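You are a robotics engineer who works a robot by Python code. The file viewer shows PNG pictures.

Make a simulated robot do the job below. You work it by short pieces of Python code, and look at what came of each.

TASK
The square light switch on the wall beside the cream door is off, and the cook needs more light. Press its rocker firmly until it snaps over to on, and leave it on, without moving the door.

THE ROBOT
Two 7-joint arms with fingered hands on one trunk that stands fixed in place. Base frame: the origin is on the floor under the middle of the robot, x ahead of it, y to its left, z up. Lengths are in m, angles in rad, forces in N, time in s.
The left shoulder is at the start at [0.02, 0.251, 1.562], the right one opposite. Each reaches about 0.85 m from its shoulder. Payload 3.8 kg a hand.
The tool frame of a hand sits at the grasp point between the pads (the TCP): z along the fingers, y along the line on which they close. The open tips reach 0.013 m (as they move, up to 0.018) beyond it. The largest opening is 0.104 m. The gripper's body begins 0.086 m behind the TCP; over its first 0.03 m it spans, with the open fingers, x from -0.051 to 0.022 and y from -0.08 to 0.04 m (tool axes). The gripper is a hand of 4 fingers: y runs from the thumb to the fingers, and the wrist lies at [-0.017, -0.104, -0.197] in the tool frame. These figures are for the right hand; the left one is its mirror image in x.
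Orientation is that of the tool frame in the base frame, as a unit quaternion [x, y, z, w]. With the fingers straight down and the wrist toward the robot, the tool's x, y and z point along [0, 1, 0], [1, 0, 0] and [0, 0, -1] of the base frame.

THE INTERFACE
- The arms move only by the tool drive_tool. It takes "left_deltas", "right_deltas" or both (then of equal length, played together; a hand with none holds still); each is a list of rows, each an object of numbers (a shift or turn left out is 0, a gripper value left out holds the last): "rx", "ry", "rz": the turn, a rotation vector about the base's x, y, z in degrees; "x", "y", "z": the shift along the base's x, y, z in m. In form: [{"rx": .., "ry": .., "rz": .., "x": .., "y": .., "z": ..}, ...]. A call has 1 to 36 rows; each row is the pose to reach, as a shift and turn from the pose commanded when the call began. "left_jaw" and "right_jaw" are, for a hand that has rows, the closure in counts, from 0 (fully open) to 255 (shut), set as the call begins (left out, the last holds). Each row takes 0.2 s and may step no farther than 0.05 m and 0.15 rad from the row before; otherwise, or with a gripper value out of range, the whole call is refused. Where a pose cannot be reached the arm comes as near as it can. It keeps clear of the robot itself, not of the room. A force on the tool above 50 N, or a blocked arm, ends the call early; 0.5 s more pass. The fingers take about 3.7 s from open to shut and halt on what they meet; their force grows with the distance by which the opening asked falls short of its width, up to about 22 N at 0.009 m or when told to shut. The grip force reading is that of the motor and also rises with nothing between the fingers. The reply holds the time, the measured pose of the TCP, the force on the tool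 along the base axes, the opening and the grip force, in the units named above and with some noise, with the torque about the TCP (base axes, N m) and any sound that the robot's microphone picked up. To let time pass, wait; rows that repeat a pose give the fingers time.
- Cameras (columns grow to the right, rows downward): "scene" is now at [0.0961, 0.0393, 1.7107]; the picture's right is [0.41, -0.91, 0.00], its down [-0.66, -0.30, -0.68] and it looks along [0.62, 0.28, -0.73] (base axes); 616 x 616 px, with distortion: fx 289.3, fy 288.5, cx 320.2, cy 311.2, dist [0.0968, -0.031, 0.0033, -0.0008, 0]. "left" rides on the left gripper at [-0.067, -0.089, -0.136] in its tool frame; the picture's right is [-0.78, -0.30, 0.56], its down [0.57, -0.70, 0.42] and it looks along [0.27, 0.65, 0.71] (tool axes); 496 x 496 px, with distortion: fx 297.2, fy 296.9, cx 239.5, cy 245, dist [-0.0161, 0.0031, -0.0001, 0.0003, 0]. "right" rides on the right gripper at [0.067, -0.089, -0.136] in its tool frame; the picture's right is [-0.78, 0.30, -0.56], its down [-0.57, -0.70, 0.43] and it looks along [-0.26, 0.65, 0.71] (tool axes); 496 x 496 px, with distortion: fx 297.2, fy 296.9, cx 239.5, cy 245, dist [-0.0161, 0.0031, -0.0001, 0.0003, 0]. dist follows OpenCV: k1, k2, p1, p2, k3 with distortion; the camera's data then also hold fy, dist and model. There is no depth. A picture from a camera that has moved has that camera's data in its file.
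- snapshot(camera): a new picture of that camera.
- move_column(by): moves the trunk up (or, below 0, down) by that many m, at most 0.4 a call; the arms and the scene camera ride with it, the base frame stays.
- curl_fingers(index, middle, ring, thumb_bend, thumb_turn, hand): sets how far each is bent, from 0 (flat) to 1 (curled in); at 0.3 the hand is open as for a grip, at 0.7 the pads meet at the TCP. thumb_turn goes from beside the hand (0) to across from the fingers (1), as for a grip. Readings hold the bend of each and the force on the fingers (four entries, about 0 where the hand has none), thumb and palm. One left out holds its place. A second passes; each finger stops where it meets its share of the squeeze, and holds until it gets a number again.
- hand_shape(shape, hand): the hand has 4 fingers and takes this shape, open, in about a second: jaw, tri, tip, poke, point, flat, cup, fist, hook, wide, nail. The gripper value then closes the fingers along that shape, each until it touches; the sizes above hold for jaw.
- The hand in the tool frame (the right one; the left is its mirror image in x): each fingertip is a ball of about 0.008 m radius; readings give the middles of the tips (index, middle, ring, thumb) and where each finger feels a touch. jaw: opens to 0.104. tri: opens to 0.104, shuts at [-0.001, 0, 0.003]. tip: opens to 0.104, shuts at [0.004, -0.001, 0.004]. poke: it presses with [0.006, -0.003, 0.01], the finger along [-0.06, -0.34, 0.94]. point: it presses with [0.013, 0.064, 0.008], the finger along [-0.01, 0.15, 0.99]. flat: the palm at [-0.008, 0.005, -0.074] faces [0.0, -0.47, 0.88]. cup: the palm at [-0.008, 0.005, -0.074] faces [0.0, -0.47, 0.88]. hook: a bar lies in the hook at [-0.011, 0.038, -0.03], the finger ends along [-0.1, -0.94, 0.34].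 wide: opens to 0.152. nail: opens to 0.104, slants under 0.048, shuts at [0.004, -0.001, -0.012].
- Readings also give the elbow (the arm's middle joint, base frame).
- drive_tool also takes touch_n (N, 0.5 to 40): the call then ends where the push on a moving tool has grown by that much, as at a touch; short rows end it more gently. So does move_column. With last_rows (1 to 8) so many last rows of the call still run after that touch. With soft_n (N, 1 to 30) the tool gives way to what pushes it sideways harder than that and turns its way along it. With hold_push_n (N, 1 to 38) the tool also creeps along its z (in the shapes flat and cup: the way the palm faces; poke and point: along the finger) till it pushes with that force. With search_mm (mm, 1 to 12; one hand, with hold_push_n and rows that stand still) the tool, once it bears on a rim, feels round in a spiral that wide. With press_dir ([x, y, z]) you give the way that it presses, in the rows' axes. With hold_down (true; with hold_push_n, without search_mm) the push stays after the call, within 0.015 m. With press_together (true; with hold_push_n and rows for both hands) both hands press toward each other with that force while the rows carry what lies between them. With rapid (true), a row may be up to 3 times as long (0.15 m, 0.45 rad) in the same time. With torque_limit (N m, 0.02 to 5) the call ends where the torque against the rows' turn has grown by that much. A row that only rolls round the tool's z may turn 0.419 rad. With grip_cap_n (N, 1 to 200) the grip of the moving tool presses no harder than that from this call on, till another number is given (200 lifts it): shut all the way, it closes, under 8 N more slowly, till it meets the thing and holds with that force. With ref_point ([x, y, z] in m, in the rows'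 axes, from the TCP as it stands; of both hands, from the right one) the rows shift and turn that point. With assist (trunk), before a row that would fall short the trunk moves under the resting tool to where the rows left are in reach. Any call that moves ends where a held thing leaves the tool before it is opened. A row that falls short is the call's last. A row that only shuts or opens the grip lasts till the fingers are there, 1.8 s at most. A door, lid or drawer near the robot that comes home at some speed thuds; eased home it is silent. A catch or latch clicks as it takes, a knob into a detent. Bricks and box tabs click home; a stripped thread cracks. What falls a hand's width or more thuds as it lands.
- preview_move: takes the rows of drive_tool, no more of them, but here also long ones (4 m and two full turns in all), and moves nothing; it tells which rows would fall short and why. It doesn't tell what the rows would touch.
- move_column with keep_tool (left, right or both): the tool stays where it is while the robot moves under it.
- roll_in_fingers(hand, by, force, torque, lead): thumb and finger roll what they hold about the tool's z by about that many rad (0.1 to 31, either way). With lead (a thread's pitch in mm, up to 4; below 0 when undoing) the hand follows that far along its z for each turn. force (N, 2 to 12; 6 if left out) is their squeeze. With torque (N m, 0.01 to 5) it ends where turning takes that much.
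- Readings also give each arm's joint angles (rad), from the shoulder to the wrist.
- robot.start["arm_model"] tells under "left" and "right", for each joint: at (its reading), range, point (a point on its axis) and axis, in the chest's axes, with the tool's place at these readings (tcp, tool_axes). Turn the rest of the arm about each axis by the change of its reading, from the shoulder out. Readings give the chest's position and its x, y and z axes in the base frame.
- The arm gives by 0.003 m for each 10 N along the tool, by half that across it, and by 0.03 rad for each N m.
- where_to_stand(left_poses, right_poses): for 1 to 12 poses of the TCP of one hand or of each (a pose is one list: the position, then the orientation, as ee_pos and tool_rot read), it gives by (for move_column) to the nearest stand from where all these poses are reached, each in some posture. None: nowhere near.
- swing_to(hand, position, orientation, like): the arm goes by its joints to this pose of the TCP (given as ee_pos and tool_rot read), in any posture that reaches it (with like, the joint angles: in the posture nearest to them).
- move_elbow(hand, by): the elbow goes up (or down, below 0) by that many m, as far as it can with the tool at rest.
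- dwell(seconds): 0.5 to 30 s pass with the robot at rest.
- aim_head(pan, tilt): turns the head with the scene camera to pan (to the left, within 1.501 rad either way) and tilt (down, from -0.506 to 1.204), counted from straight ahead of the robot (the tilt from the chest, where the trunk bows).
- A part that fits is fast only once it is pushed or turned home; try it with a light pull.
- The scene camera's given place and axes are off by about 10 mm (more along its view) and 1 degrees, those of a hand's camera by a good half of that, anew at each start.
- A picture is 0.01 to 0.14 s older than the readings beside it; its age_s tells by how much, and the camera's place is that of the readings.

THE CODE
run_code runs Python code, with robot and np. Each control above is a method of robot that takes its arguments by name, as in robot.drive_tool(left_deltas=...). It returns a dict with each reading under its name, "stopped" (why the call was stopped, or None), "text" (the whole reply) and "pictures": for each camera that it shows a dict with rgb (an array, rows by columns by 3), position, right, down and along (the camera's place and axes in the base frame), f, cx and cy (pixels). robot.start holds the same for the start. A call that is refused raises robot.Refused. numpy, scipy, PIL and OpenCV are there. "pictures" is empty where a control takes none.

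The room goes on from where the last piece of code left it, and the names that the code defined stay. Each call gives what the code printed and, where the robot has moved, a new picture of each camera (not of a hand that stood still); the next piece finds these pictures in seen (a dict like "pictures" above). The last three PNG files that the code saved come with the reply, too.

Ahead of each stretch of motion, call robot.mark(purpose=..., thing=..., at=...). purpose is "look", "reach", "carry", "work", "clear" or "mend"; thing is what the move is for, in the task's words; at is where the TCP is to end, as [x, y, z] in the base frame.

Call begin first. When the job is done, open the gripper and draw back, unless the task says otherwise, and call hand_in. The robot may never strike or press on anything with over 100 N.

Request:
begin()

```text
The code runs in /workdir/runs/start0.
t: 0.0
left_ee_pos: [0.5105, 0.3164, 1.2989]
left_tool_rot: [0.707, 0.707, -0.002, 0.0]
left_wrist_force: [0.6, -0.8, -0.4]
left_moment: [-0.01, -0.01, -0.01]
left_gripper_width: 0.1037
left_grasp_force: 0.1
left_shape: jaw
left_bend: [0.3, 0.3, 0.3, 0.3, 0.98]
left_finger forces: [0.0, 0.1, 0.0, 0.1, 0.0, 0.0]
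left_fingertips: [[-0.0123, 0.0592, 0.003], [0.0111, 0.0598, 0.0041], [0.035, 0.0601, 0.0003], [-0.0001, -0.0601, 0.0013]]
left_joint angles: [0.487, 0.646, -0.243, 1.957, 0.567, -1.592, 0.415]
left_elbow: [0.1694, 0.4371, 1.3446]
right_ee_pos: [0.3657, -0.0189, 1.2784]
right_tool_rot: [0.707, 0.707, -0.001, 0.0]
right_wrist_force: [-0.7, 0.4, 0.0]
right_moment: [0.01, -0.01, 0.0]
right_gripper_width: 0.1037
right_grasp_force: 0.0
right_shape: jaw
right_bend: [0.3, 0.3, 0.3, 0.3, 0.98]
right_finger forces: [0.0, 0.0, 0.0, 0.0, 0.1, 0.0]
right_fingertips: [[0.012, 0.059, 0.0028], [-0.0114, 0.0606, 0.0038], [-0.0345, 0.0592, 0.0], [-0.0003, -0.0599, 0.0005]]
right_joint angles: [0.314, -0.058, -0.798, 2.217, -0.304, -2.0, 0.63]
right_elbow: [0.1385, -0.2137, 1.2615]
trunk travel left (down, up): [-0.712, 0.044]
chest position: [0.0039, 0.0026, 1.5613]
chest axes: [[1.0, -0.0002, -0.0027], [0.0002, 1.0, -0.0011], [0.0027, 0.0011, 1.0]]
head pan, tilt: [0.428, 0.817]
at 0 s; pictures: scene, right, left
```

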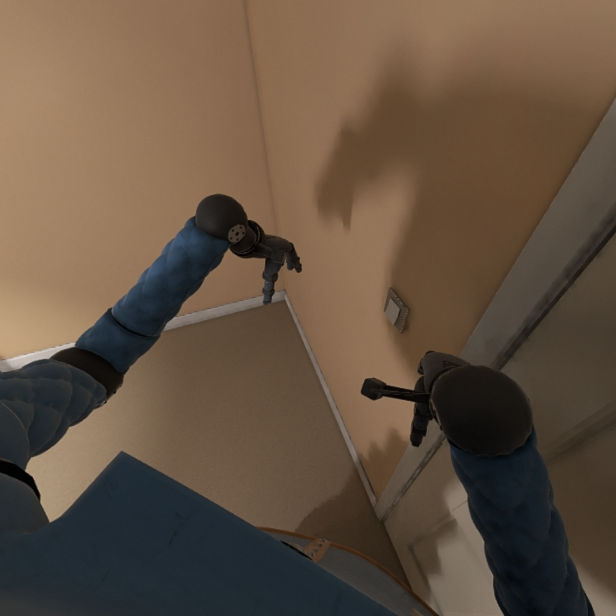

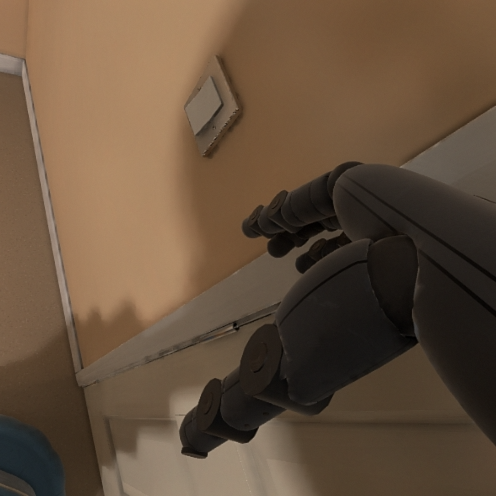

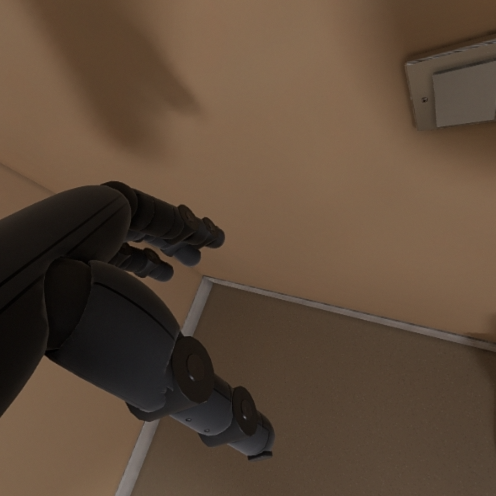

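```python
import cv2
from PIL import Image
P=robot.start['pictures']
for k,v in P.items():
    print(k,{a:(b if a!='rgb' else b.shape) for a,b in v.items()})
def crop(p,box,name,s=8,gain=1.6):
    im=p['rgb'][box[1]:box[3],box[0]:box[2]].astype(float)
    im=np.clip(im*gain,0,255).astype(np.uint8)
    im=cv2.resize(im,None,fx=s,fy=s,interpolation=cv2.INTER_CUBIC)
    Image.fromarray(im).save(name)
crop(P['scene'],(365,275,430,345),'a.png',12)
crop(P['right'],(165,45,265,165),'b.png',8)
crop(P['left'],(386,20,496,140),'c.png',8,2)
print(robot.start['arm_model'])
```

```text
scene {'position': array([0.0961, 0.0393, 1.7107]), 'right': array([ 4.148e-01, -9.099e-01,  1.000e-04]), 'down': array([-0.6645, -0.3029, -0.6832]), 'along': array([ 0.6217,  0.2833, -0.7302]), 'f': 289.3, 'cx': 320.2, 'cy': 311.2, 'fy': 288.5, 'dist': array([ 0.0968, -0.031 ,  0.0033, -0.0008,  0.    ]), 'model': 'radial', 'age_s': 0.026, 'rgb': (616, 616, 3)}
right {'position': array([0.2761, 0.0482, 1.4149]), 'right': array([ 0.2971, -0.7745,  0.5586]), 'down': array([-0.7012, -0.574 , -0.4229]), 'along': array([ 0.6481, -0.2661, -0.7136]), 'f': 297.2, 'cx': 239.5, 'cy': 245.0, 'fy': 296.9, 'dist': array([-0.0161,  0.0031, -0.0001,  0.0003,  0.    ]), 'model': 'radial', 'age_s': 0.02, 'rgb': (496, 496, 3)}
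left {'position': array([0.4221, 0.25  , 1.4358]), 'right': array([-0.2977, -0.7769, -0.5548]), 'down': array([-0.7025,  0.5718, -0.4238]), 'along': array([ 0.6465,  0.2635, -0.716 ]), 'f': 297.2, 'cx': 239.5, 'cy': 245.0, 'fy': 296.9, 'dist': array([-0.0161,  0.0031, -0.0001,  0.0003,  0.    ]), 'model': 'radial', 'age_s': 0.038, 'rgb': (496, 496, 3)}
{'left': {'at': [0.4866, 0.6449, -0.24295, 1.95617, 0.56758, -1.59087, 0.41609], 'range': [[-1.15192, 2.96706], [-0.40143, 2.56563], [-2.56563, 2.56563], [0.03491, 2.51327], [-2.86234, 2.86234], [-2.00713, 2.00713], [-3.00197, 3.00197]], 'point': [[0.0166, 0.1799, 0.001], [0.0166, 0.249, 0.0011], [0.0528, 0.3072, -0.0671], [0.1649, 0.4373, -0.2165], [0.2536, 0.4131, -0.178], [0.3985, 0.3312, -0.0629], [0.4318, 0.3313, -0.1067]], 'axis': [[0.0, -1.0, -0.0011], [0.8829, -0.0005, 0.4695], [-0.3752, -0.6019, 0.7049], [0.0616, -0.775, -0.629], [-0.716, 0.4047, -0.5688], [-0.3219, -0.9144, -0.2455], [-0.6049, -0.0008, 0.7963]], 'slides': [False, False, False, False, False, False, False], 'tcp': [0.5037, 0.3147, -0.259], 'tool_axes': [[0.0001, 1.0, 0.0011], [1.0, -0.0001, 0.0039], [0.0039, 0.0011, -1.0]]}, 'right': {'at': [0.31503, -0.05742, -0.79727, 2.21622, -0.30334, -2.00032, 0.63094], 'range': [[-1.15192, 2.96706], [-0.40143, 2.56563], [-2.56563, 2.56563], [0.03491, 2.51327], [-2.86234, 2.86234], [-2.00713, 2.00713], [-3.00197, 3.00197]], 'point': [[0.0166, -0.1833, 0.0006], [0.0166, -0.2523, 0.0006], [0.0467, -0.2467, -0.0912], [0.1362, -0.2124, -0.2976], [0.1868, -0.1473, -0.2415], [0.2542, -0.039, -0.0844], [0.2874, -0.039, -0.1282]], 'axis': [[0.0, -1.0, -0.0011], [-0.9501, 0.0003, -0.3119], [0.3114, 0.0584, -0.9485], [0.6923, -0.6977, 0.1843], [0.3327, 0.5352, 0.7764], [0.4695, -0.8081, 0.3559], [0.605, 0.0008, -0.7962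]], 'slides': [False, False, False, False, False, False, False], 'tcp': [0.3594, -0.022, -0.2805], 'tool_axes': [[0.0003, 1.0, 0.0012], [1.0, -0.0003, 0.004], [0.004, 0.0012, -1.0]]}}
at 0 s; pictures: a.png, b.png, c.png
```

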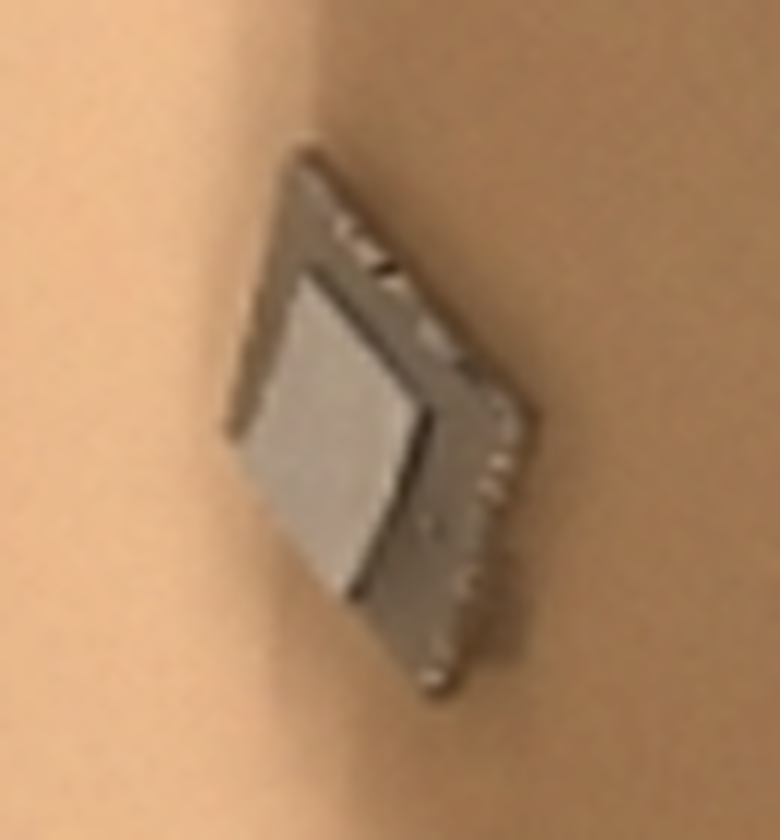

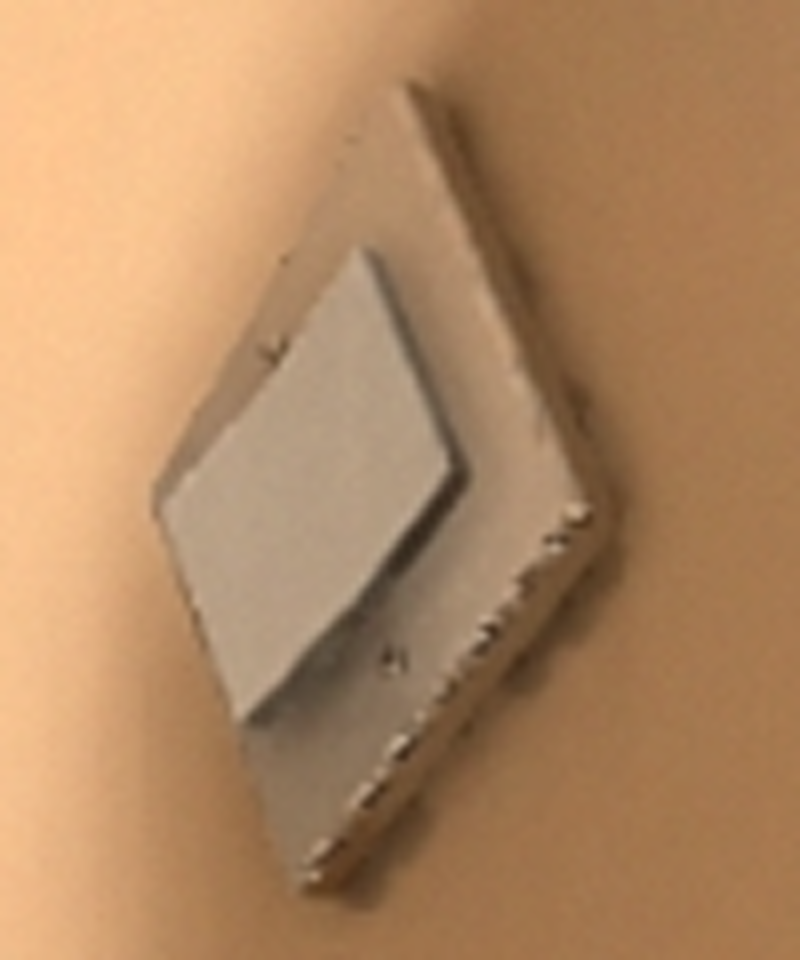

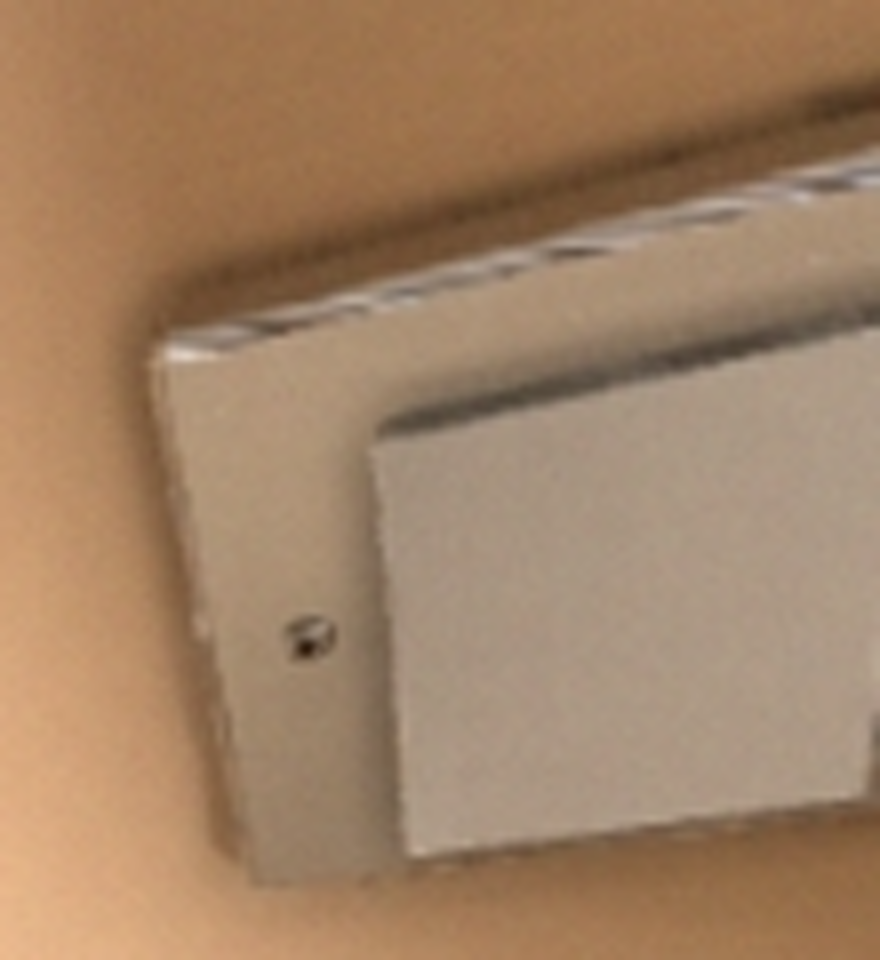

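```python
np.set_printoptions(precision=4,suppress=True)
def ray(p,uv):
    K=np.array([[p['f'],0,p['cx']],[0,p['fy'],p['cy']],[0,0,1]])
    n=cv2.undistortPoints(np.array([[uv]],float),K,np.array(p['dist']))[0,0]
    d=p['right']*n[0]+p['down']*n[1]+p['along']
    return np.array(p['position']),d/np.linalg.norm(d)
def proj(p,X):
    K=np.array([[p['f'],0,p['cx']],[0,p['fy'],p['cy']],[0,0,1]])
    R=np.array([p['right'],p['down'],p['along']])
    Xc=(np.atleast_2d(X)-p['position'])@R.T
    return cv2.projectPoints(Xc,np.zeros(3),np.zeros(3),K,np.array(p['dist']))[0][:,0]
def tri(rs):
    A=sum(np.eye(3)-np.outer(d,d) for o,d in rs); b=sum((np.eye(3)-np.outer(d,d))@o for o,d in rs)
    X=np.linalg.solve(A,b)
    return X,[round(float(np.linalg.norm(np.cross(X-o,d))),4) for o,d in rs]
C={'scene':(365,275,12),'right':(165,45,8),'left':(386,20,8)}
obs={'rTL':{'scene':(305,278),'right':(358,248),'left':(375,443)},
'rTR':{'scene':(418,410),'right':(450,463)},
'rBR':{'scene':(340,600),'right':(240,722),'left':(868,795)},
'rBL':{'scene':(238,455),'right':(163,517),'left':(410,857)},
'pTL':{'scene':(298,155),'right':(402,85),'left':(160,355)},
'pTR':{'scene':(522,415),'right':(590,515)},
'pBR':{'scene':(432,690),'right':(305,888)},
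'pBL':{'scene':(228,435),'right':(153,505),'left':(250,885)},
'sL':{'right':(272,350),'left':(310,638)},
'sR':{'scene':(432,525),'right':(392,660)}}
px={k:{c:((u+.5)/C[c][2]-.5+C[c][0],(v+.5)/C[c][2]-.5+C[c][1]) for c,(u,v) in o.items()} for k,o in obs.items()}
for k,o in px.items():
    print(k,*tri([ray(P[c],uv) for c,uv in o.items()]), tri([ray(P[c],uv) for c,uv in o.items() if c!='scene']) if 'left' in o else '')
# floor line
for c,uv in [('scene',(286,301)),('scene',(374,508)),('right',(22,76)),('right',(76,375)),('left',(212,284)),('left',(490,350))]:
    o,d=ray(P[c],uv); print(c,o-d*o[2]/d[2])
```

```text
rTL [0.6391 0.0989 1.2198] [0.0101, 0.0063, 0.0048] (array([0.6441, 0.1005, 1.2223]), [0.002, 0.002])
rTR [0.5646 0.0648 1.2524] [0.0011, 0.0011] 
rBR [0.6057 0.0724 1.163 ] [0.0077, 0.0059, 0.0024] (array([0.6073, 0.0742, 1.1668]), [0.0022, 0.0022])
rBL [0.6374 0.1033 1.1624] [0.0076, 0.0057, 0.0028] (array([0.6393, 0.105 , 1.1657]), [0.0021, 0.0021])
pTL [0.6578 0.1085 1.234 ] [0.0096, 0.0068, 0.0047] (array([0.6632, 0.1102, 1.236 ]), [0.003, 0.003])
pTR [0.5626 0.0474 1.2607] [0.001, 0.001] 
pBR [0.5519 0.0479 1.1952] [0.0014, 0.0014] 
pBL [0.6603 0.1092 1.1468] [0.0095, 0.0062, 0.0039] (array([0.6635, 0.111 , 1.1502]), [0.0018, 0.0018])
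sL [0.6524 0.1052 1.1948] [0.0021, 0.0021] (array([0.6524, 0.1052, 1.1948]), [0.0021, 0.0021])
sR [0.5648 0.0567 1.2246] [0.0012, 0.0012] 
scene [ 1.5407  1.0119 -0.    ]
scene [ 0.4768 -0.0731  0.    ]
right [1.6077 1.0703 0.    ]
right [ 0.4794 -0.0569  0.    ]
left [1.5816 1.0684 0.    ]
left [0.5738 0.0423 0.    ]
at 0 s; pictures: none, as the robot has not moved
```

```python
from scipy.spatial.transform import Rotation as Rot, Slerp
yaw=np.radians(45)
tw=np.array([np.cos(yaw),np.sin(yaw),0]); din=np.array([np.sin(yaw),-np.cos(yaw),0]); up=np.array([0,0,1.])
target=np.array([0.6242,0.0887,1.177])
tip_t=np.array([-0.006,-0.003,0.01]); f_t=np.array([0.06,-0.34,0.94]); f_t/=np.linalg.norm(f_t)
def orient(roll,frac):
    y=np.cos(roll)*tw+np.sin(roll)*up
    R0=Rot.from_matrix(np.array([np.cross(y,din),y,din]).T)
    ax=np.cross(f_t,[0,0,1]); ang=np.arcsin(np.linalg.norm(ax)); ax/=np.linalg.norm(ax)
    return R0*Rot.from_rotvec(ax*ang*frac)
p0=np.array(robot.start['left_ee_pos']); R0=Rot.from_quat(robot.start['left_tool_rot'])
def row(dp,R=None):
    rv=np.degrees(R.as_rotvec()) if R is not None else np.zeros(3)
    return dict(zip(['x','y','z','rx','ry','rz'],map(float,list(dp)+list(rv))))
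for roll in (0,20,45):
  for frac in (0.5,1):
    R=orient(np.radians(roll),frac)
    pp=target-R.apply(tip_t)
    dR=R*R0.inv()
    r=robot.preview_move(left_deltas=[row(pp-0.06*din-p0,dR),row(pp+0.01*din-p0,dR)])
    print(roll,frac,np.degrees(dR.magnitude()),'wrist',pp+R.apply([0.017,-0.104,-0.197]),'cam',pp+R.apply([-0.067,-0.089,-0.136]))
    print(r['text'])
```

```text
0 0.5 103.69022894114424 wrist [0.3974 0.1245 1.148 ] cam [0.4539 0.1034 1.2338]
left hand would fall short: row 1, 2 (row 1: the arm would meet the robot's body; short by 0.031 m and 0.244 rad; another posture of the arm reaches the last pose; with assist the robot looks for a place from which the rows are in reach)
left fingertips at the last pose, as now bent (base frame): [[0.659, 0.136, 1.184], [0.66, 0.136, 1.161], [0.658, 0.138, 1.137], [0.589, 0.04, 1.172]]
0 1 109.52367532178721 wrist [0.3953 0.0842 1.1427] cam [0.4527 0.0748 1.23  ]
left hand would fall short: row 1, 2 (row 1: joint 7 at its end (1 is at the shoulder); short by 0.031 m and 0.262 rad; another posture of the arm reaches the last pose; with assist the robot looks for a place from which the rows are in reach)
left fingertips at the last pose, as now bent (base frame): [[0.648, 0.141, 1.183], [0.651, 0.14, 1.16], [0.648, 0.141, 1.136], [0.597, 0.033, 1.172]]
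20 0.5 99.5342373977605 wrist [0.4101 0.1372 1.1035] cam [0.4449 0.0943 1.1927]
every row is in reach
left fingertips at the last pose, as now bent (base frame): [[0.655, 0.132, 1.204], [0.662, 0.138, 1.183], [0.665, 0.146, 1.16], [0.593, 0.044, 1.153]]
20 1 106.81167255681542 wrist [0.4107 0.0995 1.0883] cam [0.4454 0.0676 1.182 ]
left hand would fall short: row 2 (row 2: the arm is stretched; short by 0.021 m and 0.0 rad; the last pose is in reach with the trunk moved by -0.1 m; with assist the robot looks for a place from which the rows are in reach)
left fingertips at the last pose, as now bent (base frame): [[0.645, 0.137, 1.202], [0.653, 0.142, 1.181], [0.656, 0.149, 1.158], [0.601, 0.037, 1.153]]
45 0.5 98.40500027348037 wrist [0.4399 0.167  1.0609] cam [0.4483 0.0978 1.1393]
left hand would fall short: row 2 (row 2: the arm is stretched; short by 0.066 m and 0.017 rad; the last pose is in reach with the trunk moved by -0.15 m; with assist the robot looks for a place from which the rows are in reach)
left fingertips at the last pose, as now bent (base frame): [[0.643, 0.121, 1.225], [0.656, 0.132, 1.209], [0.666, 0.146, 1.192], [0.604, 0.055, 1.133]]
45 1 107.0298527251995 wrist [0.4467 0.1355 1.036 ] cam [0.4533 0.0755 1.1218]
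left hand would fall short: row 1, 2 (row 1: the arm is stretched; short by 0.014 m and 0.122 rad; the last pose is in reach with the trunk moved by -0.2 m; with assist the robot looks for a place from which the rows are in reach)
left fingertips at the last pose, as now bent (base frame): [[0.634, 0.127, 1.221], [0.648, 0.138, 1.206], [0.658, 0.151, 1.188], [0.612, 0.048, 1.134]]
at 0 s; pictures: scene
```

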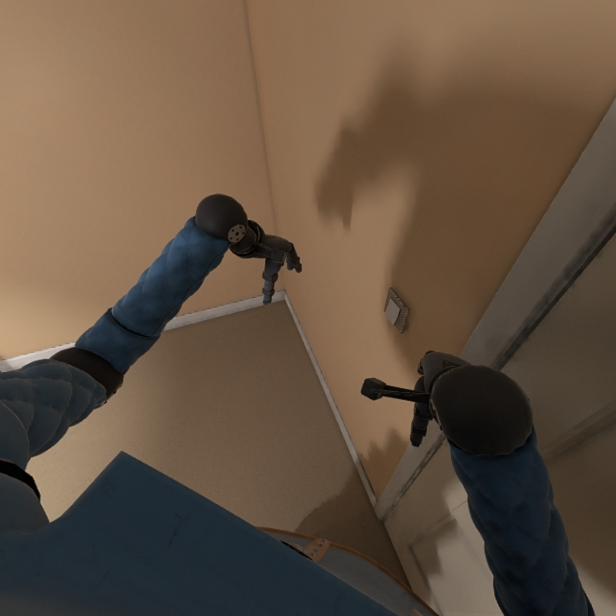

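```python
from scipy.optimize import least_squares
M=robot.start['arm_model']['left']
chest=np.array(robot.start['chest position']); CA=np.array(robot.start['chest axes']).T
q0=np.array(M['at']); rng=np.array(M['range'])
def fk(q):
    R=np.eye(3); t=np.zeros(3); pts=[]
    for i in range(7):
        a=np.array(M['axis'][i]); p=np.array(M['point'][i])
        pts.append(chest+CA@(R@p+t))
        Ri=Rot.from_rotvec(a/np.linalg.norm(a)*(q[i]-q0[i])).as_matrix()
        t=R@(p-Ri@p)+t; R=R@Ri
    return chest+CA@(R@np.array(M['tcp'])+t), Rot.from_matrix(CA@R@np.array(M['tool_axes']).T), np.array(pts)
def ik(p,R,q):
    def f(x):
        a,b,_=fk(x); return np.r_[(a-p)*100,(b*R.inv()).as_rotvec()*20,(x-q)*0.3]
    return least_squares(f,np.clip(q,rng[:,0]+1e-4,rng[:,1]-1e-4),bounds=(rng[:,0],rng[:,1])).x
def orient2(roll,frac,pitch):
    return Rot.from_rotvec(tw*np.radians(pitch))*orient(np.radians(roll),frac)
for roll,frac,pitch in [(20,0,10),(20,0.5,20),(30,0.3,15),(45,0,10),(45,0.5,20),(45,1,25),(60,0.5,20),(60,1,30),(75,1,30),(30,0,20)]:
    R=orient2(roll,frac,pitch); pp=target-R.apply(tip_t); dR=R*R0.inv()
    q=q0.copy()
    for s in np.linspace(0.1,1,10):
        q=ik(p0+(pp-0.06*din-p0)*s,Rot.from_rotvec(dR.as_rotvec()*s)*R0,q)
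    q2=ik(pp+0.01*din,R,q)
    r=robot.preview_move(left_deltas=[row(pp-0.06*din-p0,dR),row(pp+0.015*din-p0,dR)])
    print(roll,frac,pitch,'turn',round(np.degrees(dR.magnitude())),'finger off',round(np.degrees(np.arccos(R.apply(f_t)@din))),'z off',round(np.degrees(np.arccos(R.apply([0,0,1])@din))),'wrist',pp+R.apply([0.017,-0.104,-0.197]))
    print('  ',q,q2,fk(q2)[2][3]); print('  ',r['text'].split('\n')[0])
```

```text
20 0 10 turn 83 finger off 27 z off 10 wrist [0.4116 0.1782 1.1576]
   [ 0.1573  0.1909 -0.3947  1.2671  0.684   0.3163  0.7553] [ 0.3464  0.0618 -0.4433  0.9941  0.6583  0.3795  0.7542] [0.155  0.2588 1.2677]
   every row is in reach
20 0.5 20 turn 81 finger off 26 z off 17 wrist [0.4003 0.1471 1.1715]
   [ 0.0614 -0.0901 -0.0813  1.3569  0.2641  0.177   0.7567] [ 0.2489 -0.2008 -0.0553  1.0882  0.238   0.2589  0.6902] [0.1267 0.1856 1.2635]
   left hand would fall short: row 2 (row 2: the arm would meet the robot's body; short by 0.065 m and 0.0 rad; another posture of the arm reaches the last pose; with assist the robot looks for a place from which the rows are in reach)
30 0.3 15 turn 81 finger off 26 z off 12 wrist [0.4104 0.172  1.1462]
   [ 0.1558  0.1449 -0.3583  1.213   0.5173  0.4292  0.7022] [ 0.3512  0.0154 -0.3931  0.9229  0.4941  0.5023  0.6908] [0.157  0.2452 1.2686]
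   every row is in reach
45 0 10 turn 80 finger off 29 z off 10 wrist [0.4303 0.2046 1.1266]
   [ 0.3343  0.3226 -0.704   1.0221  0.6233  0.7214  0.7014] [ 0.5331  0.1311 -0.7592  0.6658  0.5838  0.7998  0.7522] [0.2026 0.2735 1.2953]
   every row is in reach
45 0.5 20 turn 78 finger off 29 z off 13 wrist [0.4197 0.1871 1.1314]
   [ 0.232   0.2202 -0.487   1.0984  0.4746  0.6241  0.6214] [ 0.4356  0.0662 -0.5286  0.7739  0.4467  0.704   0.6293] [0.1797 0.2579 1.2802]
   every row is in reach
45 1 25 turn 82 finger off 25 z off 14 wrist [0.415  0.1671 1.1163]
   [ 0.2092  0.0949 -0.3453  1.0219  0.3312  0.725   0.6139] [ 0.4443 -0.0454 -0.3673  0.64    0.3127  0.8458  0.6044] [0.1835 0.2263 1.2835]
   every row is in reach
60 0.5 20 turn 80 finger off 30 z off 11 wrist [0.439  0.2139 1.1169]
   [ 0.3782  0.306  -0.7199  0.9105  0.4884  0.8714  0.5898] [ 0.6076  0.0779 -0.7696  0.452   0.4472  1.0012  0.6515] [0.2222 0.2561 1.3089]
   every row is in reach
60 1 30 turn 80 finger off 30 z off 13 wrist [0.4331 0.2051 1.1177]
   [ 0.3267  0.2651 -0.611   0.949   0.4151  0.8325  0.5402] [ 0.5543  0.0676 -0.6542  0.5325  0.3809  0.9505  0.573 ] [0.2103 0.2553 1.2998]
   every row is in reach
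75 1 30 turn 84 finger off 30 z off 10 wrist [0.4608 0.2386 1.1106]
   [ 0.5151  0.3161 -0.8982  0.7011  0.4481  1.0941  0.5415] [ 0.7277  0.0416 -0.9355  0.1973  0.4213  1.2058  0.6085] [0.2484 0.2411 1.3323]
   left hand would fall short: row 2 (row 2: the arm is stretched; short by 0.025 m and 0.0 rad; the last pose is in reach with the trunk moved by -0.1 m; with assist the robot looks for a place from which the rows are in reach)
30 0 20 turn 71 finger off 36 z off 20 wrist [0.4159 0.1896 1.1816]
   [ 0.1425  0.2066 -0.3484  1.3604  0.5913  0.1594  0.6071] [ 0.321   0.0762 -0.3865  1.1097  0.5658  0.209   0.5818] [0.148  0.2649 1.2648]
   every row is in reach
at 0 s; pictures: scene
```

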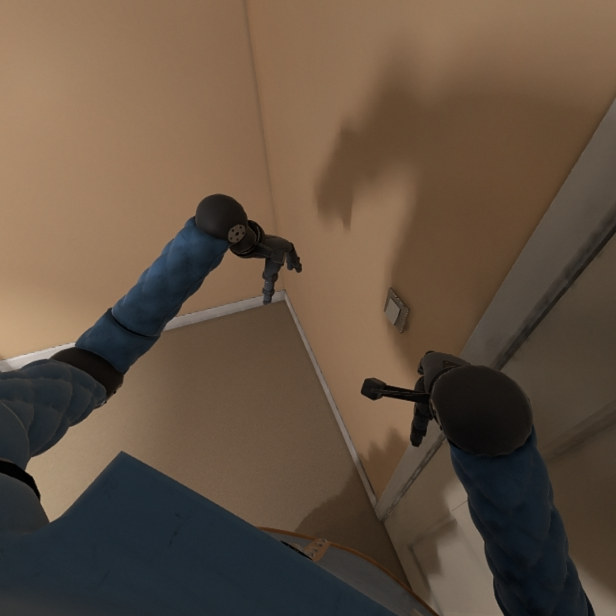

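```python
Rg=orient2(30,0.2,6); pp=target-Rg.apply(tip_t); pre=pp-0.055*din
robot.mark(purpose='reach',thing='light switch rocker',at=[float(v) for v in pre])
r=robot.hand_shape(shape='poke',hand='left'); print(r['text'])
p0=np.array(r['left_ee_pos']); R0=Rot.from_quat(r['left_tool_rot']); dR=Rg*R0.inv()
N=14
w=np.array([0.35,0.7]+[1]*(N-5)+[0.8,0.5,0.25]); S=np.cumsum(w)/w.sum()
rows=[row((pre-p0)*s,Rot.from_rotvec(dR.as_rotvec()*s)) for s in S]
print(dR.magnitude()/w.sum(),pre)
print(robot.preview_move(left_deltas=rows+[row(pp+0.02*din-p0,dR)])['text'])
for s in S[::2]:
    R=Rot.from_rotvec(dR.as_rotvec()*s)*R0; p=p0+(pre-p0)*s
    box=np.array([[x,y,z] for x in(-.024,.051) for y in(-.056,.042) for z in(-.129,.011)])
    print(round(s,2),'wall gap',round(float((-(p+R.apply(box)-target)@din).min()),3),'cam',p+R.apply([-0.067,-0.089,-0.136]),'wrist',p+R.apply([0.017,-0.104,-0.197]))
```

```text
t: 1.6
left_ee_pos: [0.51, 0.3165, 1.2987]
left_tool_rot: [0.707, 0.707, -0.002, 0.0]
left_wrist_force: [-0.2, -0.1, -0.3]
left_moment: [0.01, 0.01, 0.01]
left_gripper_width: 0.0002
left_grasp_force: 0.0
left_shape: poke
left_bend: [0.74, 0.92, 0.93, 1.0, 0.84]
left_finger forces: [0.0, 0.0, 0.1, 0.1, 0.1, 0.0]
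left_fingertips: [[-0.0062, -0.0064, -0.0007], [0.0108, -0.0034, -0.0446], [0.0306, -0.0075, -0.0495], [-0.018, 0.0015, -0.0333]]
left_joint angles: [0.485, 0.646, -0.243, 1.957, 0.569, -1.59, 0.415]
left_elbow: [0.1694, 0.4371, 1.3446]
right_ee_pos: [0.3656, -0.0194, 1.2782]
right_tool_rot: [0.707, 0.707, -0.001, 0.0]
right_wrist_force: [0.2, 0.1, 0.0]
right_moment: [0.0, -0.01, -0.03]
right_gripper_width: 0.1037
right_grasp_force: 0.0
right_shape: jaw
right_bend: [0.3, 0.3, 0.3, 0.3, 0.98]
right_finger forces: [0.0, 0.1, 0.0, 0.0, 0.0, 0.0]
right_fingertips: [[0.012, 0.059, 0.0028], [-0.0114, 0.0606, 0.0038], [-0.0345, 0.0592, 0.0], [-0.0003, -0.0599, 0.0005]]
right_joint angles: [0.314, -0.056, -0.796, 2.217, -0.302, -2.002, 0.63]
right_elbow: [0.1385, -0.2137, 1.2615]
trunk travel left (down, up): [-0.712, 0.044]
chest position: [0.0038, 0.0026, 1.5613]
chest axes: [[1.0, 0.0, -0.0027], [0.0, 1.0, -0.0011], [0.0027, 0.0011, 1.0]]
head pan, tilt: [0.428, 0.817]
0.13246261114049693 [0.5815 0.1386 1.1739]
every row is in reach
left fingertips at the last pose, as now bent (base frame): [[0.627, 0.078, 1.177], [0.601, 0.117, 1.167], [0.6, 0.126, 1.149], [0.603, 0.102, 1.194]]
0.03 wall gap 0.189 cam [0.4201 0.2487 1.431 ] wrist [0.4029 0.3348 1.4884]
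0.18 wall gap 0.163 cam [0.4137 0.2419 1.4077] wrist [0.3863 0.3355 1.4463]
0.35 wall gap 0.135 cam [0.4067 0.2314 1.3732] wrist [0.3708 0.3289 1.3871]
0.52 wall gap 0.111 cam [0.4017 0.2167 1.3319] wrist [0.3614 0.3128 1.3198]
0.69 wall gap 0.088 cam [0.3998 0.1968 1.2853] wrist [0.3596 0.286  1.2477]
0.87 wall gap 0.068 cam [0.4021 0.1708 1.2351] wrist [0.3664 0.2484 1.1742]
0.98 wall gap 0.056 cam [0.4061 0.1506 1.2015] wrist [0.3757 0.2184 1.1274]
at 2 s; pictures: scene, left
```

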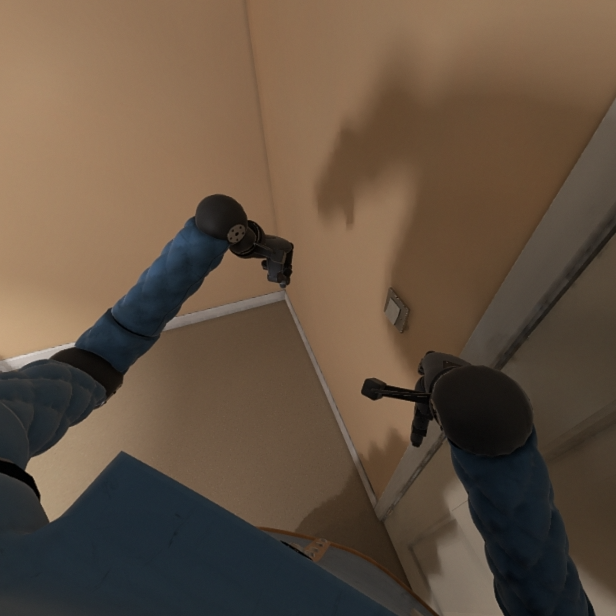

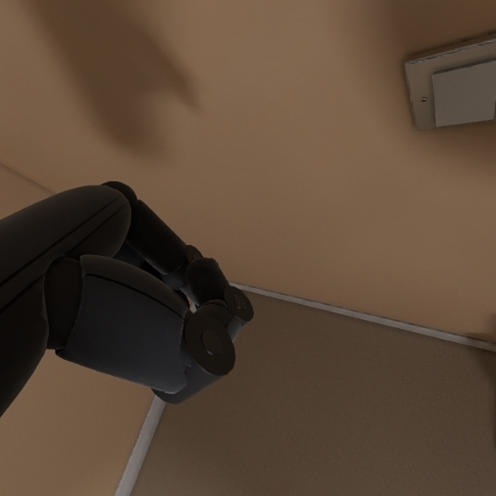

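```python
L0=seen['left']
r=robot.drive_tool(left_deltas=rows); print(r['text'])
```

```text
t: 5.5
left_ee_pos: [0.5796, 0.1389, 1.1734]
left_tool_rot: [0.428, 0.59, -0.069, 0.681]
left_wrist_force: [0.3, 0.5, -0.1]
left_moment: [-0.01, 0.03, 0.01]
left_gripper_width: 0.0002
left_grasp_force: 0.0
left_shape: poke
left_bend: [0.71, 0.93, 0.95, 1.0, 1.0]
left_finger forces: [0.1, 0.0, 0.0, 0.0, 0.0, 0.1]
left_fingertips: [[-0.007, -0.0005, 0.003], [0.0106, -0.0023, -0.0459], [0.0302, -0.0061, -0.0547], [-0.0072, -0.0035, -0.0402]]
left_joint angles: [0.257, 0.213, -0.572, 1.054, 0.702, 0.684, 0.756]
left_elbow: [0.1256, 0.3053, 1.2611]
right_ee_pos: [0.3644, -0.021, 1.2783]
right_tool_rot: [0.707, 0.707, -0.001, 0.0]
right_wrist_force: [0.5, 0.8, 0.9]
right_moment: [0.01, -0.03, -0.03]
right_gripper_width: 0.1037
right_grasp_force: 0.1
right_shape: jaw
right_bend: [0.3, 0.3, 0.3, 0.3, 0.98]
right_finger forces: [0.1, 0.0, 0.0, 0.0, 0.1, 0.1]
right_fingertips: [[0.012, 0.059, 0.0028], [-0.0114, 0.0606, 0.0038], [-0.0345, 0.0592, 0.0], [-0.0003, -0.0599, 0.0005]]
right_joint angles: [0.316, -0.058, -0.796, 2.215, -0.302, -2.002, 0.63]
right_elbow: [0.1385, -0.2137, 1.2615]
left joints allow a turn about the tool's z of: [0.698, -0.524]
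trunk travel left (down, up): [-0.712, 0.044]
chest position: [0.0039, 0.0001, 1.5609]
chest axes: [[1.0, 0.0, -0.0025], [0.0, 1.0, -0.0006], [0.0025, 0.0006, 1.0]]
head pan, tilt: [0.428, 0.817]
at 6 s; pictures: scene, left
```

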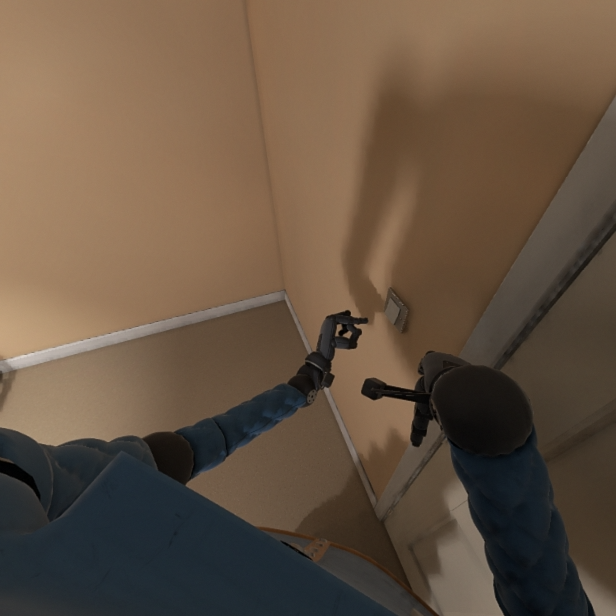

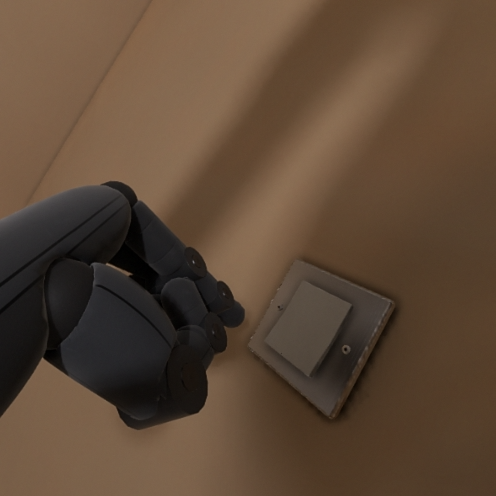

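```python
L1=seen['left']; S1=seen['scene']
crop(L1,(205,245,410,430),'a.png',5,2.2)
pc=np.array(r['left_ee_pos']); Rc=Rot.from_quat(r['left_tool_rot'])
tipc=pc+Rc.apply(r['left_fingertips'][0]); print(tipc,(proj(L1,tipc)-[205,245]+.5)*5)
```

```text
[0.5795 0.1337 1.179 ] [[216.8392 292.4526]]
at 6 s; pictures: a.png
```

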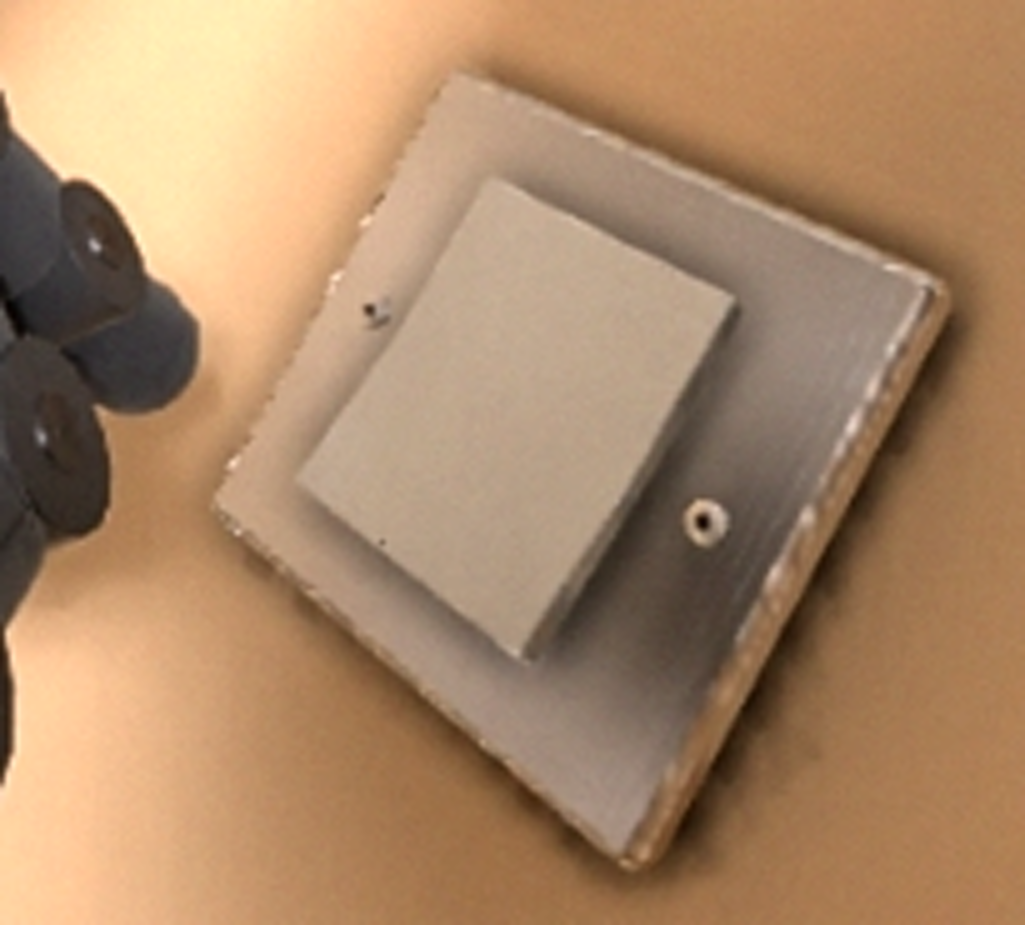

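```python
st=robot.start
def tips(rd,h): return np.array(rd[h+'_ee_pos'])+Rot.from_quat(rd[h+'_tool_rot']).apply(rd[h+'_fingertips'])
def ov(p,X,box,name,s,gain=2.5):
    im=np.clip(p['rgb'][box[1]:box[3],box[0]:box[2]].astype(float)*gain,0,255).astype(np.uint8)
    im=cv2.resize(im,None,fx=s,fy=s,interpolation=cv2.INTER_CUBIC)
    for u in (proj(p,X)-box[:2]+.5)*s-.5: cv2.drawMarker(im,(int(u[0]),int(u[1])),(0,255,0),0,12,1)
    Image.fromarray(im).save(name)
ov(P['left'],tips(st,'left'),(120,190,300,470),'a.png',4)
ov(P['right'],tips(st,'right'),(165,180,345,470),'b.png',4)
ov(S1,np.r_[tips(r,'left'),tips(r,'right')],(310,290,450,460),'c.png',6,2)
```

```text
at 6 s; pictures: a.png, b.png, c.png
```

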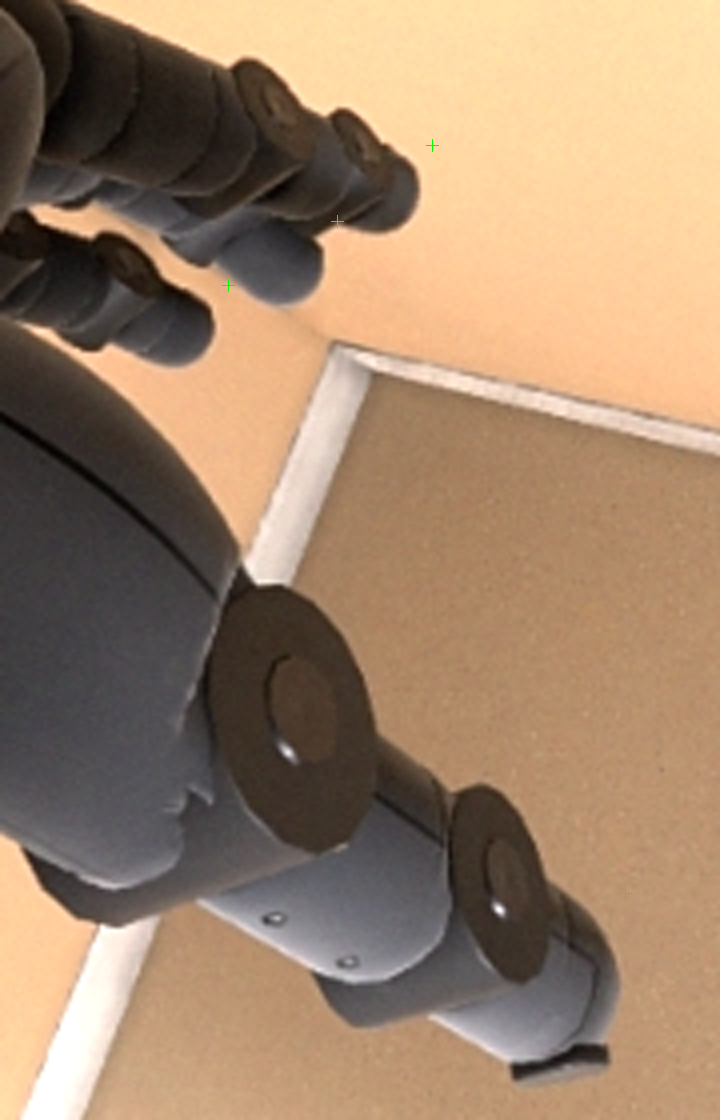

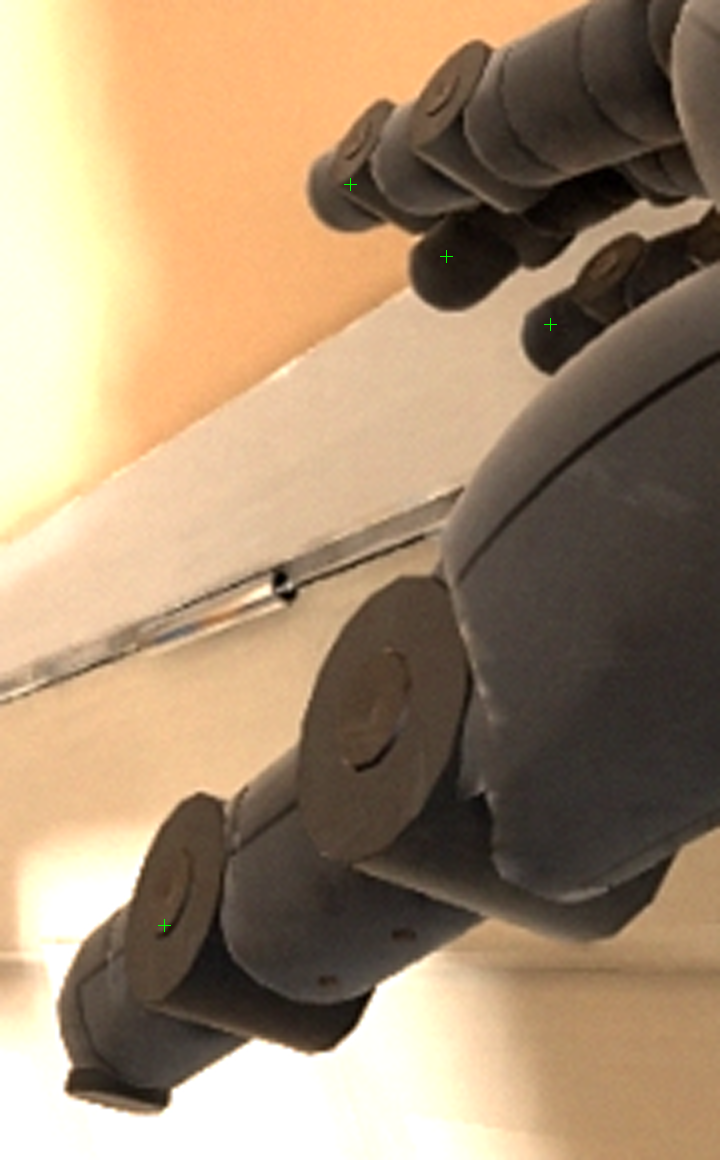

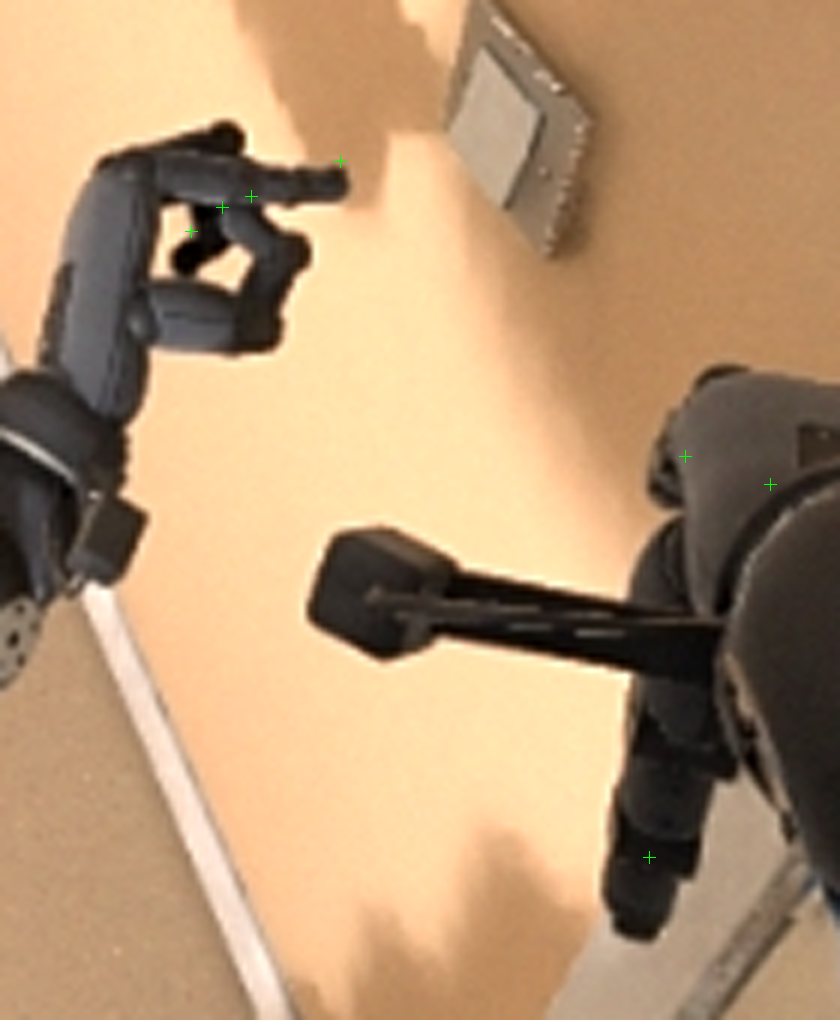

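```python
def cp(u,v,x0,y0,s): return ((u+.5)/s-.5+x0,(v+.5)/s-.5+y0)
o1={'rTL':(492,176),'rTR':(734,298),'rBR':(519,657),'rBL':(298,481),'pTL':(455,72),'pTR':(935,280),'pBR':(620,866),'pBL':(210,508),'sL':(373,313),'sR':(705,522)}
for k,(u,v) in o1.items(): px[k]['left1']=cp(u,v,205,245,5)
V={'scene':(P['scene'],0),'right':(P['right'],1),'left':(P['left'],2),'left1':(L1,2),'scene1':(S1,0)}
known=[('left',tips(st,'left')[i],cp(*uv,120,190,4)) for i,uv in enumerate([(378,190),(280,262),(175,326)])]
known+=[('right',tips(st,'right')[i],cp(*uv,165,180,4)) for i,uv in enumerate([(349,190),(451,268),(561,335)])]
known+=[('left1',tipc,cp(135,348,205,245,5)),('scene1',tipc,cp(332,183,310,290,6)),('scene1',tips(r,'left')[2],cp(187,259,310,290,6))]
keys=list(px)
def cam(v,x):
    p,i=V[v] if isinstance(v,str) else v
    e=x[6*i:6*i+6]; A=np.array([p['right'],p['down'],p['along']]).T
    B=A@Rot.from_rotvec(e[3:]).as_matrix(); q=dict(p)
    q.update(position=p['position']+A@e[:3],right=B[:,0],down=B[:,1],along=B[:,2]); return q
def res(x):
    cs={v:cam(v,x) for v in V}; X=dict(zip(keys,x[18:].reshape(-1,3))); o=[]
    for k in keys:
        for v,uv in px[k].items(): o+=list((proj(cs[v],X[k])[0]-uv)/(1.5 if k[0]=='p' else 0.8))
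    for v,Y,uv in known: o+=list((proj(cs[v],Y)[0]-uv)/1.2)
    o+=list(x[:18]/np.r_[[.01]*3,[.017]*3,[.006]*3,[.01]*3,[.006]*3,[.01]*3])
    return np.array(o)
x0=np.r_[np.zeros(18),np.concatenate([tri([ray(V[v][0],uv) for v,uv in px[k].items()])[0] for k in keys])]
sol=least_squares(res,x0,x_scale=0.01); xs=sol.x; X=dict(zip(keys,xs[18:].reshape(-1,3)))
print(np.sqrt(np.mean(sol.fun**2)),xs[:18].reshape(3,6))
for k in keys: print(k,X[k],'along',round(X[k]@tw,4),'depth',round(X[k]@din,4))
e=X['pTL']+X['pBL']-X['pTR']-X['pBR']; print('yaw',np.degrees(np.arctan2(e[1],e[0])))
print('tip',tipc@tw,tipc@din,tipc[2])
```

```text
0.4618330105598326 [[ 0.0007 -0.0043 -0.0042  0.0085  0.0026  0.003 ]
 [ 0.0008 -0.0033  0.0103 -0.0091 -0.0019 -0.0035]
 [ 0.0105 -0.0069  0.0041 -0.0005 -0.0054  0.0002]]
rTL [0.6428 0.0955 1.2201] along 0.5221 depth 0.387
rTR [0.613  0.0652 1.2202] along 0.4795 depth 0.3873
rBR [0.6078 0.0696 1.1651] along 0.479 depth 0.3805
rBL [0.6385 0.1    1.1649] along 0.5222 depth 0.3808
pTL [0.6614 0.1053 1.2334] along 0.5421 depth 0.3933
pTR [0.6047 0.0462 1.2342] along 0.4602 depth 0.3949
pBR [0.6064 0.0463 1.1485] along 0.4616 depth 0.396
pBL [0.6623 0.106  1.1493] along 0.5433 depth 0.3934
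sL [0.6523 0.0998 1.1921] along 0.5318 depth 0.3907
sR [0.609  0.0562 1.192 ] along 0.4703 depth 0.3909
yaw 46.49457024174275
tip 0.5043028720808773 0.3151991356080145 1.1790005505067984
at 6 s; pictures: none, as the robot has not moved
```

```python
lat=(0.5007-tipc@tw)*tw+(1.1755-tipc[2])*up
ds=list(np.arange(0.005,0.0501,0.005))+[0.054,0.057]+list(np.arange(0.059,0.0761,0.0015))
rows=[row(din*d+lat*min(1,d/0.04)) for d in ds]
robot.mark(purpose='work',thing='light switch rocker',at=[float(v) for v in pc+lat+0.066*din])
r2=robot.drive_tool(left_deltas=rows,touch_n=9); print(r2['text'])
t=tips(r2,'left')[0]; print('tip',t@tw,t@din,t[2],'travel',(np.array(r2['left_ee_pos'])-pc)@din)
```

```text
t: 9.9
left_ee_pos: [0.6208, 0.0943, 1.1723]
left_tool_rot: [0.426, 0.589, -0.069, 0.683]
left_wrist_force: [-2.1, 2.0, 0.2]
left_moment: [-0.04, -0.03, 0.0]
left_gripper_width: 0.0002
left_grasp_force: 0.0
left_shape: poke
left_bend: [0.72, 0.93, 0.95, 1.0, 1.0]
left_finger forces: [2.6, 0.0, 0.1, 0.1, 0.0, 0.0]
left_fingertips: [[-0.0072, -0.0012, 0.0018], [0.0106, -0.0023, -0.0459], [0.0302, -0.0061, -0.0547], [-0.0068, -0.0028, -0.0402]]
left_touch: [[-0.0109, 0.0015, 0.0109], -, -, -]
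left_joint angles: [0.442, 0.058, -0.618, 0.726, 0.663, 0.777, 0.805]
left_elbow: [0.1785, 0.2518, 1.2814]
right_ee_pos: [0.3646, -0.0205, 1.2784]
right_tool_rot: [0.707, 0.707, -0.001, 0.0]
right_wrist_force: [0.2, -0.3, 0.3]
right_moment: [0.01, 0.02, -0.01]
right_gripper_width: 0.1037
right_grasp_force: 0.1
right_shape: jaw
right_bend: [0.3, 0.3, 0.3, 0.3, 0.98]
right_finger forces: [0.0, 0.1, 0.0, 0.1, 0.0, 0.0]
right_fingertips: [[0.012, 0.059, 0.0028], [-0.0114, 0.0606, 0.0038], [-0.0345, 0.0592, 0.0], [-0.0003, -0.0599, 0.0005]]
right_joint angles: [0.316, -0.058, -0.796, 2.215, -0.302, -2.0, 0.63]
right_elbow: [0.1385, -0.2137, 1.2615]
left joints allow a turn about the tool's z of: [0.175, -0.524]
trunk travel left (down, up): [-0.712, 0.044]
chest position: [0.0037, 0.0004, 1.5609]
chest axes: [[1.0, -0.0002, -0.0024], [0.0002, 1.0, -0.0008], [0.0024, 0.0008, 1.0]]
head pan, tilt: [0.428, 0.817]
heard: click
stopped in row 19 (left hand): the force on the tool changed by as much as was asked; the commanded pose now lies on the row's line, as far along as the tool got
tip 0.5011341606689488 0.37467888967725216 1.1778145276282526 travel 0.06066976182580579
at 10 s; pictures: scene, left
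```

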